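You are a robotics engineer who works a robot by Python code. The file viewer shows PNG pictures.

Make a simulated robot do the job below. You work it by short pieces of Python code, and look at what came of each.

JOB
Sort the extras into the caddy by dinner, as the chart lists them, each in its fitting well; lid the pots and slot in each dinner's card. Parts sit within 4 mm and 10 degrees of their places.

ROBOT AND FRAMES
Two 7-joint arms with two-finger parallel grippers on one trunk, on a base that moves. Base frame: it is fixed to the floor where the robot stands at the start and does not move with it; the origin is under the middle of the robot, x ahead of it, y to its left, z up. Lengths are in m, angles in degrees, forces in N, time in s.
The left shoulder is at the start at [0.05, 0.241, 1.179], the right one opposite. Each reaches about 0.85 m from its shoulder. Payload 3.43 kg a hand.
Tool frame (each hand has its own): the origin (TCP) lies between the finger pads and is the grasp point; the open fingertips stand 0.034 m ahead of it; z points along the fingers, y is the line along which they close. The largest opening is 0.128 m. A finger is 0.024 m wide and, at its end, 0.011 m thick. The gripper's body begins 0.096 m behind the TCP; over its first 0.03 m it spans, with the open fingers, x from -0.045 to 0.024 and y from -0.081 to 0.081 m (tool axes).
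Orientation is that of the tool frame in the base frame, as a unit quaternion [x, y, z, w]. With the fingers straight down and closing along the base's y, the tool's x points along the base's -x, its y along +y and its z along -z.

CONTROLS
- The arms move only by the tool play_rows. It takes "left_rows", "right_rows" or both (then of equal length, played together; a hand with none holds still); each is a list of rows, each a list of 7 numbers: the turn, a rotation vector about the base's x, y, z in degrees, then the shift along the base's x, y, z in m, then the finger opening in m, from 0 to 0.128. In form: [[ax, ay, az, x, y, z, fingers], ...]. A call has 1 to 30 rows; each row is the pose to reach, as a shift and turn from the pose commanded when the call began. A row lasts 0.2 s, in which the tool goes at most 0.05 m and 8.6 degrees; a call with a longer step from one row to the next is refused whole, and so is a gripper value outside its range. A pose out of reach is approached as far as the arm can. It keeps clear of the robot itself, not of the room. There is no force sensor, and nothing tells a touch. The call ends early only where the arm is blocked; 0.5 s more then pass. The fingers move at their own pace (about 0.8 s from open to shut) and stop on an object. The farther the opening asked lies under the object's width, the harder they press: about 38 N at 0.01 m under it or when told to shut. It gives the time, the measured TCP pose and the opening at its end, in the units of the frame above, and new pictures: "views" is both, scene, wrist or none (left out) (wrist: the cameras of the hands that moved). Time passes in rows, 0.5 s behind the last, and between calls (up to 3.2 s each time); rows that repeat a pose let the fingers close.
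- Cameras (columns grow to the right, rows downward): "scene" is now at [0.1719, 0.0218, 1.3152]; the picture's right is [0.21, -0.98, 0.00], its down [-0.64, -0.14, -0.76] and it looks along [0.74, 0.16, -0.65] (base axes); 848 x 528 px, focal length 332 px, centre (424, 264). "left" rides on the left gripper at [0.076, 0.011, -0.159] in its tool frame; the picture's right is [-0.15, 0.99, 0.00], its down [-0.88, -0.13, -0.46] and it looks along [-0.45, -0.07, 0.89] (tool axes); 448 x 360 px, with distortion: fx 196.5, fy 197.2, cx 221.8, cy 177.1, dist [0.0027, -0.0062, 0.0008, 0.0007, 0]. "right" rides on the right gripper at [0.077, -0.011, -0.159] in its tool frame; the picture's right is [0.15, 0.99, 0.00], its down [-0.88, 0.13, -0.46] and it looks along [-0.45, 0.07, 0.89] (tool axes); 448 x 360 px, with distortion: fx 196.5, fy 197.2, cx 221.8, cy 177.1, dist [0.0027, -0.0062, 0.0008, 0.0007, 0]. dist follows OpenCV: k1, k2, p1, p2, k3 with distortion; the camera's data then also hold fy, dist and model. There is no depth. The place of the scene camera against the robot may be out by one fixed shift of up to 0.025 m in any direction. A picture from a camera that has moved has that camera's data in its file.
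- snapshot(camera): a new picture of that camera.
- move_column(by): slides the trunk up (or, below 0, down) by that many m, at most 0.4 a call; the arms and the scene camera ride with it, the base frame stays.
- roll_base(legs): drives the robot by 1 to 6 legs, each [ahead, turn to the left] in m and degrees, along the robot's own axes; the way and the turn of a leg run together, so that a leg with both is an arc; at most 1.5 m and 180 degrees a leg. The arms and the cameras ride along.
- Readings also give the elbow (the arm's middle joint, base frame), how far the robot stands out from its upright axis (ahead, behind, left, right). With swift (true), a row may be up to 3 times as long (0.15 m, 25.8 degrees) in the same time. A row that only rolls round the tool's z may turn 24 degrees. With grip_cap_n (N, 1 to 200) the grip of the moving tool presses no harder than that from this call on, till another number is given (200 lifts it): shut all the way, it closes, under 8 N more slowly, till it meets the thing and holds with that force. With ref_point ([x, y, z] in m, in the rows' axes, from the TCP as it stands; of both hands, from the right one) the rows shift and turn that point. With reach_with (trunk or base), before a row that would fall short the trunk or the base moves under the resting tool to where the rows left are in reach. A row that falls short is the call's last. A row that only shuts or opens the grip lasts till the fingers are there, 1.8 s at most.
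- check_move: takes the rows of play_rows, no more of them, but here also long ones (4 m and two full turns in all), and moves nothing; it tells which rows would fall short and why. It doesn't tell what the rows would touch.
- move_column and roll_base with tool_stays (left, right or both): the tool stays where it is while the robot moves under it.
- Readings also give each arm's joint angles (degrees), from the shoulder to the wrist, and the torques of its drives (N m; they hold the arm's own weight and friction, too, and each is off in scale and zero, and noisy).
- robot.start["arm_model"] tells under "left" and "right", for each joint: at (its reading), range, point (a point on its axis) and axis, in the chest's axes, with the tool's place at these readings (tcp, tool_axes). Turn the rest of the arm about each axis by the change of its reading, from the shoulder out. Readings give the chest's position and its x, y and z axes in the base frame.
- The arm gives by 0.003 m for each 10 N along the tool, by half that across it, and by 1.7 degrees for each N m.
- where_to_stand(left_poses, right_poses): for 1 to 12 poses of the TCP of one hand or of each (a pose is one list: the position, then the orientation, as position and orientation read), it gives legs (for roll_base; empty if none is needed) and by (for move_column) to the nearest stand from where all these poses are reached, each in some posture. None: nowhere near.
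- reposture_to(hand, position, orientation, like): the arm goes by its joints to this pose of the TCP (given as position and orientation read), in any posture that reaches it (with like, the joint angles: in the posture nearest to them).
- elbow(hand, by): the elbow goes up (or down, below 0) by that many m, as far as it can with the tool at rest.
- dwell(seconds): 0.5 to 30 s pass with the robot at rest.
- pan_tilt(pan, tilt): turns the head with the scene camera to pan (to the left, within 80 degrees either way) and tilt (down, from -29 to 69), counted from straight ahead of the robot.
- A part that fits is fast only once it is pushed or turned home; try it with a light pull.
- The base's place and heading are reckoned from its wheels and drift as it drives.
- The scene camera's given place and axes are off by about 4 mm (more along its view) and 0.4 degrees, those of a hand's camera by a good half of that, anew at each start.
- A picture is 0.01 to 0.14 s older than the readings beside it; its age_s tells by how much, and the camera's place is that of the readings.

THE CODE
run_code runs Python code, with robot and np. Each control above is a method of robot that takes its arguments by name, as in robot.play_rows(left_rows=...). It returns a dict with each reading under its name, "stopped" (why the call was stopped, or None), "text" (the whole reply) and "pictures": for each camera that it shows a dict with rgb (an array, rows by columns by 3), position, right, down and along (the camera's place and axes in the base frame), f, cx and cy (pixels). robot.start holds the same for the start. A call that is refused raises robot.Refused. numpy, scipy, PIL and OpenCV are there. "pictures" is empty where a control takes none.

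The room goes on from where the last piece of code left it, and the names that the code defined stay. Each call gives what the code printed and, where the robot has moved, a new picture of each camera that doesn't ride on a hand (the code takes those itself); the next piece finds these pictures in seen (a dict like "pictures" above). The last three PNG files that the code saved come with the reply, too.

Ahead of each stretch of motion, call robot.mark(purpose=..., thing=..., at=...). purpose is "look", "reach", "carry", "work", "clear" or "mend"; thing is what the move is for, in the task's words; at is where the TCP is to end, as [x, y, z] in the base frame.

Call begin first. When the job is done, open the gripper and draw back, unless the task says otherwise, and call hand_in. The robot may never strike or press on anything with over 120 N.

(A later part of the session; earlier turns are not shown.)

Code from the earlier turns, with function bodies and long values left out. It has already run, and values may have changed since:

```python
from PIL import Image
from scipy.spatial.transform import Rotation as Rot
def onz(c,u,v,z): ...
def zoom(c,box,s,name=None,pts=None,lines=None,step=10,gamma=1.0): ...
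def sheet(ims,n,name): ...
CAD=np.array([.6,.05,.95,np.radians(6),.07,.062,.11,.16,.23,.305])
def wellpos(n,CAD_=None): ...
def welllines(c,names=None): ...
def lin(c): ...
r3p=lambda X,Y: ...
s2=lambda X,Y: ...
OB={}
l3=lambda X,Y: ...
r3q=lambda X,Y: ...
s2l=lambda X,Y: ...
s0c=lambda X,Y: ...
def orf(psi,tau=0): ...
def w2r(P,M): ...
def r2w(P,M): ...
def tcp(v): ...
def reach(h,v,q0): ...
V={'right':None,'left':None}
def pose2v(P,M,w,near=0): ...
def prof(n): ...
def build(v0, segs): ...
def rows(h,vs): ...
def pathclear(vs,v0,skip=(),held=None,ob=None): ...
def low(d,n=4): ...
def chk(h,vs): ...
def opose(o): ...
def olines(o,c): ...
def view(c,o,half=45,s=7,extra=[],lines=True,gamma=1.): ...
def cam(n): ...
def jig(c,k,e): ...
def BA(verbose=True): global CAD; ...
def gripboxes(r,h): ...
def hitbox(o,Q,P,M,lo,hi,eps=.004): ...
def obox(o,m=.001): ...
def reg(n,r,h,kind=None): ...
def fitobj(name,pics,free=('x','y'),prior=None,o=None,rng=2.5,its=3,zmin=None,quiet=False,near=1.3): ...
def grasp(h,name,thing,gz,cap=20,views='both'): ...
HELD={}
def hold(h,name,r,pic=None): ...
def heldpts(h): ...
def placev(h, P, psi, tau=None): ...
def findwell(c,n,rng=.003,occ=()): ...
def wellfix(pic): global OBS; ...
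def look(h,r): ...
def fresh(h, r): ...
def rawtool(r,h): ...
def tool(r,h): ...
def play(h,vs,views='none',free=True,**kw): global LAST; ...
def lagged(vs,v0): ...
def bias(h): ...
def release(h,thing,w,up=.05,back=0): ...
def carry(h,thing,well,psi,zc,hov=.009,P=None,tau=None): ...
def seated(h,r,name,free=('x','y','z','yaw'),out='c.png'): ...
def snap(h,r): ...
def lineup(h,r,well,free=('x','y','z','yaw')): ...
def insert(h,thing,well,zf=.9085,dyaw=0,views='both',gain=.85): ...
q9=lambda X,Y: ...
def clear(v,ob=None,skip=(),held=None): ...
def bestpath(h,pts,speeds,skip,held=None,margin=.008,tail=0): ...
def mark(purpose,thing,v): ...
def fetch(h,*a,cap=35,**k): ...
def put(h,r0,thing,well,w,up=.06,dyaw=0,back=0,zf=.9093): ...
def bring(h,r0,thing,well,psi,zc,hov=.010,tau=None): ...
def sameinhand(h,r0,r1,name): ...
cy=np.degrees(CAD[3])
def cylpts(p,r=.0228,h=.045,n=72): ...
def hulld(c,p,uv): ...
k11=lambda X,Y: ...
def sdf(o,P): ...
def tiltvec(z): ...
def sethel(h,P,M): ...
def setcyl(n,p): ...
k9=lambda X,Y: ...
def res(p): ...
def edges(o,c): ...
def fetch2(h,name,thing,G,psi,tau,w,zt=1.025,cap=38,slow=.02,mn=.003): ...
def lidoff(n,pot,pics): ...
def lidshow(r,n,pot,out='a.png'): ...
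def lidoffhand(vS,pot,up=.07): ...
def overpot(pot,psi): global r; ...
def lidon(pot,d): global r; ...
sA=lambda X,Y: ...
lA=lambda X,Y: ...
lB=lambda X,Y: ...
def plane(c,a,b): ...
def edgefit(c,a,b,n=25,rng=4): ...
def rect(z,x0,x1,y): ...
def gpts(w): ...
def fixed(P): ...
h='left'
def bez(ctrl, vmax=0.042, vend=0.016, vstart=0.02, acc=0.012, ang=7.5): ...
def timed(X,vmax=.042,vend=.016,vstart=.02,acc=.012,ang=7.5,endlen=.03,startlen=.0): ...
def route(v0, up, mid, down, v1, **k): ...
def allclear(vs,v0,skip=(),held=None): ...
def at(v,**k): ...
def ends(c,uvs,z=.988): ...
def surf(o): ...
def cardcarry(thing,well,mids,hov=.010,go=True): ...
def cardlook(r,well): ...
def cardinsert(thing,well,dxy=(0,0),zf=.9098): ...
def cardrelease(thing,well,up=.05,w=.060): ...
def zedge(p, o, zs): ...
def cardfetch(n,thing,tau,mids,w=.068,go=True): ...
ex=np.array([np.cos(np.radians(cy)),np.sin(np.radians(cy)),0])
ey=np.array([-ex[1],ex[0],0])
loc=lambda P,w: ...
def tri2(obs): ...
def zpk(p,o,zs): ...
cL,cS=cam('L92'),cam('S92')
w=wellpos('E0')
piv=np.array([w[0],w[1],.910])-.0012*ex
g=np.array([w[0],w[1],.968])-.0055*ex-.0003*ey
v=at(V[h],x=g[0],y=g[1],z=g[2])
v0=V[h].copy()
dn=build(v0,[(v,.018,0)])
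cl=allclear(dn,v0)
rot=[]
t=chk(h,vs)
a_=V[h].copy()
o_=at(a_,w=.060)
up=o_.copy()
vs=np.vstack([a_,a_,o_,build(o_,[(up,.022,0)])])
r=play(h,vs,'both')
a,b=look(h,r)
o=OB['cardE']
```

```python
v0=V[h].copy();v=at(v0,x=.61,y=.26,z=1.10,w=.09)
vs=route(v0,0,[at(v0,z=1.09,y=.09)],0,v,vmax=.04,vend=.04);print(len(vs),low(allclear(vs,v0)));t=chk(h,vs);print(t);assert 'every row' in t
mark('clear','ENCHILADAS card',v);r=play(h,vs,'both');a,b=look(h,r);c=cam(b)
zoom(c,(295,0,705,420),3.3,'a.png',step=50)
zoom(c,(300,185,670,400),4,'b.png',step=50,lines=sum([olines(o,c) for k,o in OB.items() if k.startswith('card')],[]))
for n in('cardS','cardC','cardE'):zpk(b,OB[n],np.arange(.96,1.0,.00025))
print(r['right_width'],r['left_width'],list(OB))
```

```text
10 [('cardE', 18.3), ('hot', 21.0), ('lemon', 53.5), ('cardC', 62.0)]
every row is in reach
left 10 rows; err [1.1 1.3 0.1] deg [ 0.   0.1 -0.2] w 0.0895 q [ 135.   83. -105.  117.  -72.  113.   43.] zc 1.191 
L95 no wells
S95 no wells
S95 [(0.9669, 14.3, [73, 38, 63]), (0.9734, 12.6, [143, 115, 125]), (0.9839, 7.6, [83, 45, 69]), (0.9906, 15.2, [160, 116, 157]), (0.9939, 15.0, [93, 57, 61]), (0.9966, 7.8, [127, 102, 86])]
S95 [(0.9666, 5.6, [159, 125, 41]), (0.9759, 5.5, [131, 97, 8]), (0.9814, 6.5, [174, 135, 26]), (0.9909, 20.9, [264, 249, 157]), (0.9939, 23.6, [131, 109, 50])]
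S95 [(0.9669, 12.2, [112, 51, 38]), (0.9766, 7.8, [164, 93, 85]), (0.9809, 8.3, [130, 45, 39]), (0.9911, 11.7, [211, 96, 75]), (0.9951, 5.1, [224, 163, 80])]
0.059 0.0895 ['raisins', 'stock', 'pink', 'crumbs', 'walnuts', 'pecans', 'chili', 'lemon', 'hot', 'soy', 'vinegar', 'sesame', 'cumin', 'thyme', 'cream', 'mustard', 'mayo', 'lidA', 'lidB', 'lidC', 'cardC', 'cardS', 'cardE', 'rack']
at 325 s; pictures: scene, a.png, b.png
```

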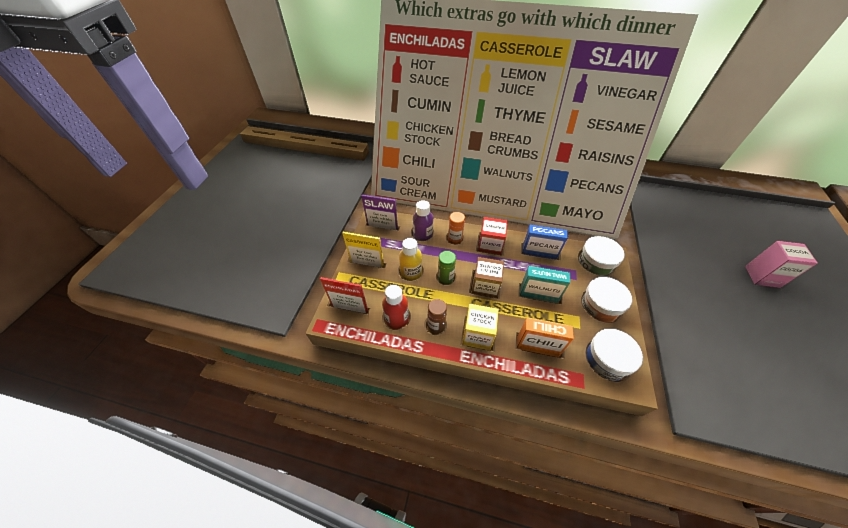

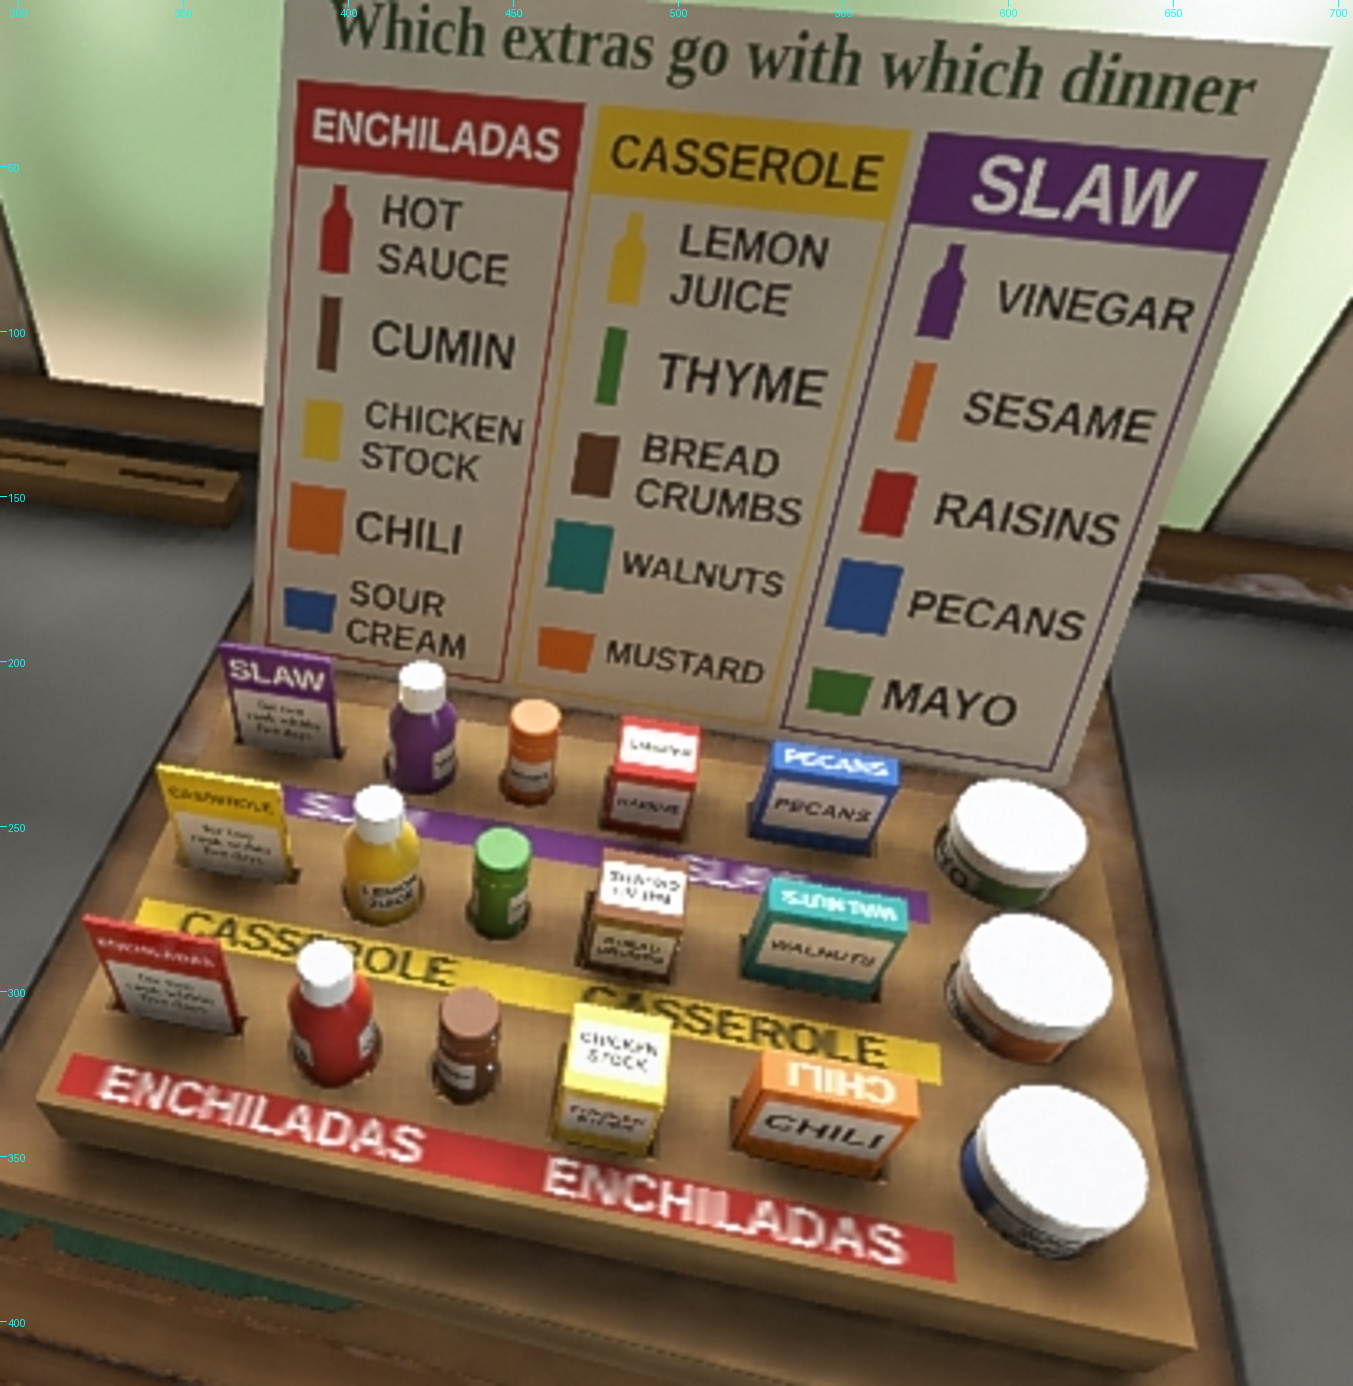

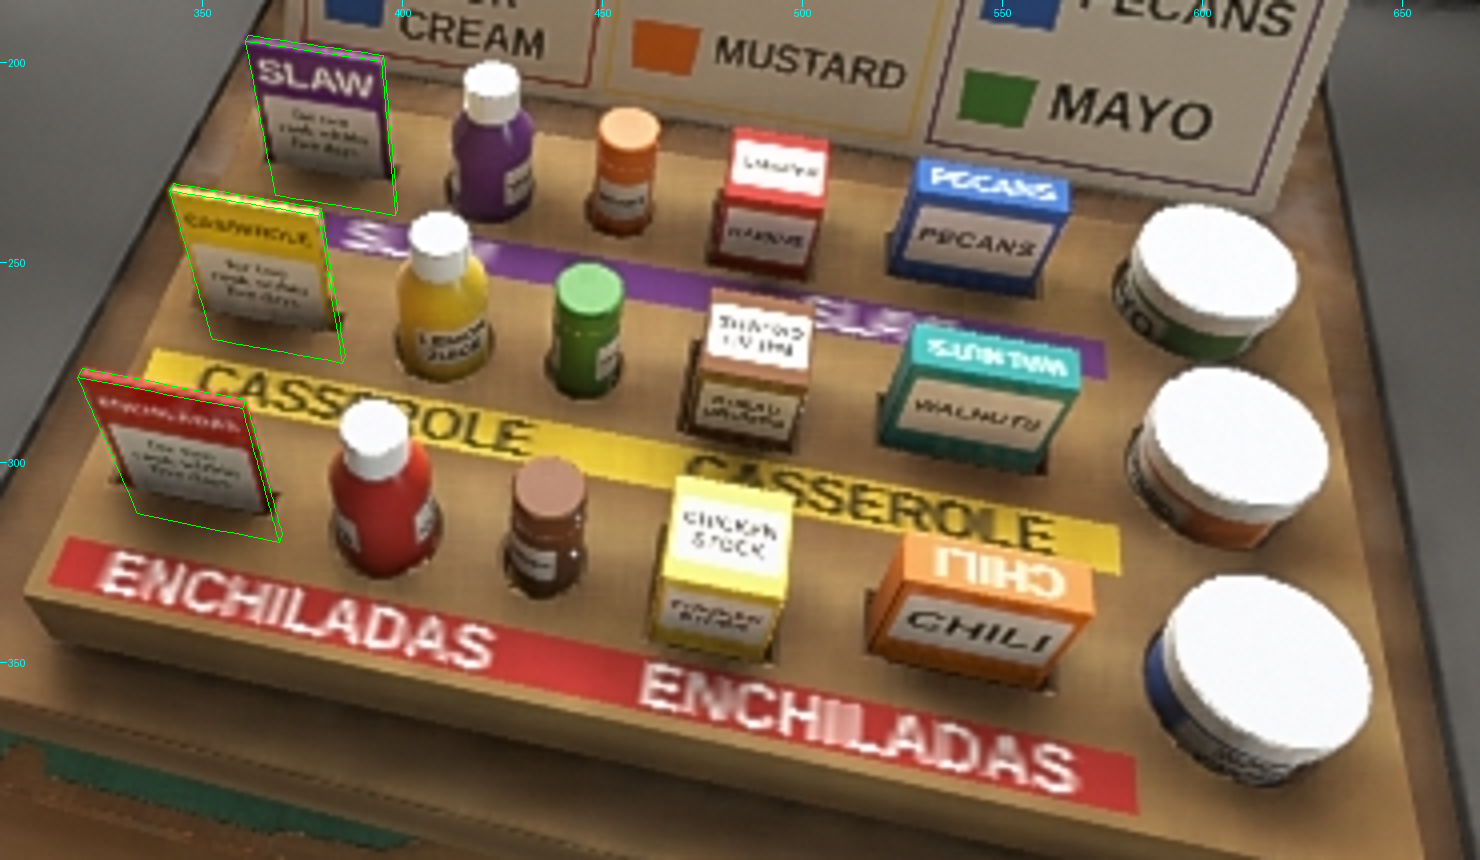

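```python
rowsW={'E':['hot','cumin','stock','chili','cream'],'C':['lemon','thyme','crumbs','walnuts','mustard'],'S':['vinegar','sesame','raisins','pecans','mayo']}
for k,ns in rowsW.items():
    for i,n in enumerate(ns):
        w=wellpos(k+str(i+1))
        try:
            nm=n
            if OB[n]['kind']=='pot':nm=min(('lidA','lidB','lidC'),key=lambda l:np.hypot(OB[l]['x']-w[0],OB[l]['y']-w[1]))
            o=fitobj(nm,[b],('x','y','yaw'),zmin=CAD[2]+.002,prior={'x':.003,'y':.003},quiet=True)
            print(k,n,nm,loc(np.array([o['x'],o['y'],o['z']]),w),round((np.degrees(o['yaw'])-cy+45)%90-45,1) if 'd' in o else '')
        except Exception as e:print(n,e)
s=robot.snapshot(camera='right');Image.fromarray(s['pictures']['right']['rgb']).resize((896,720)).save('a.png')
```

```text
E hot hot [  1.5   0.9 908.5] 
E cumin cumin [  0.5  -0.6 909.3] 
E stock stock [ -0.7   0.7 909.3] -0.9
E chili chili [  1.7  -0.2 909.5] 0.8
E cream lidC [  0.7  -0.2 947.7] 
C lemon lemon [  1.8   0.3 908.5] 
C thyme thyme [  0.8   1.2 909.5] 
C crumbs crumbs [ -2.6   0.3 909.3] 0.5
C walnuts walnuts [  1.9   0.1 909.3] -1.1
C mustard lidA [  1.4  -0.1 947.7] 
S vinegar vinegar [  0.2  -0.4 909.3] 
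S sesame sesame [  2.2   0.1 909.3] 
S raisins raisins [ -1.7   0.4 908.5] 2.1
S pecans pecans [  1.6   0.4 909.3] -0.2
S mayo lidB [ -0.2  -0.8 947.7]
at 325 s; pictures: a.png
```

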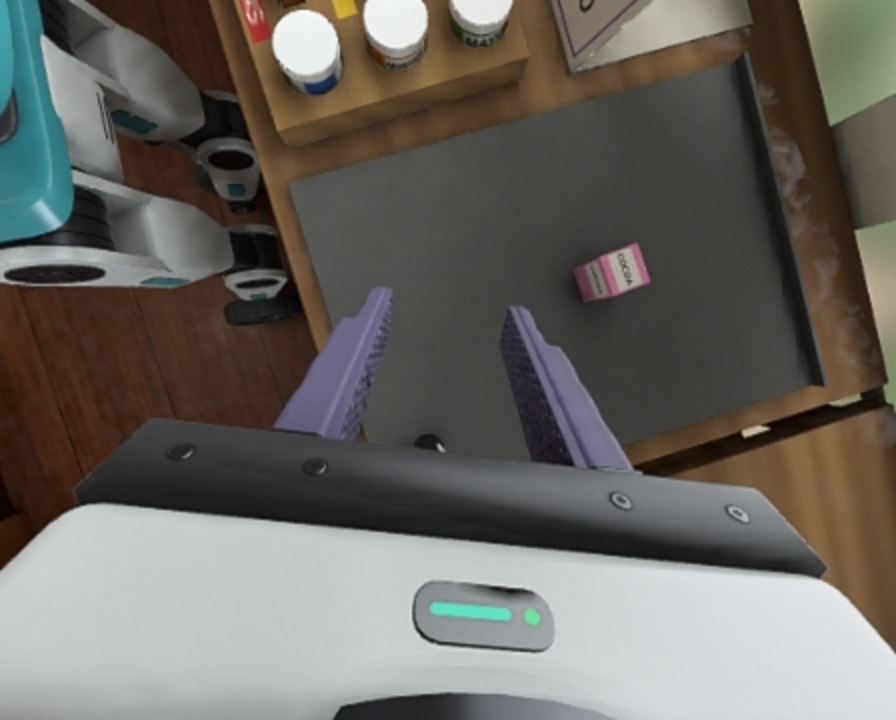

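Request:
hand_in()

```text
Handed in.
```

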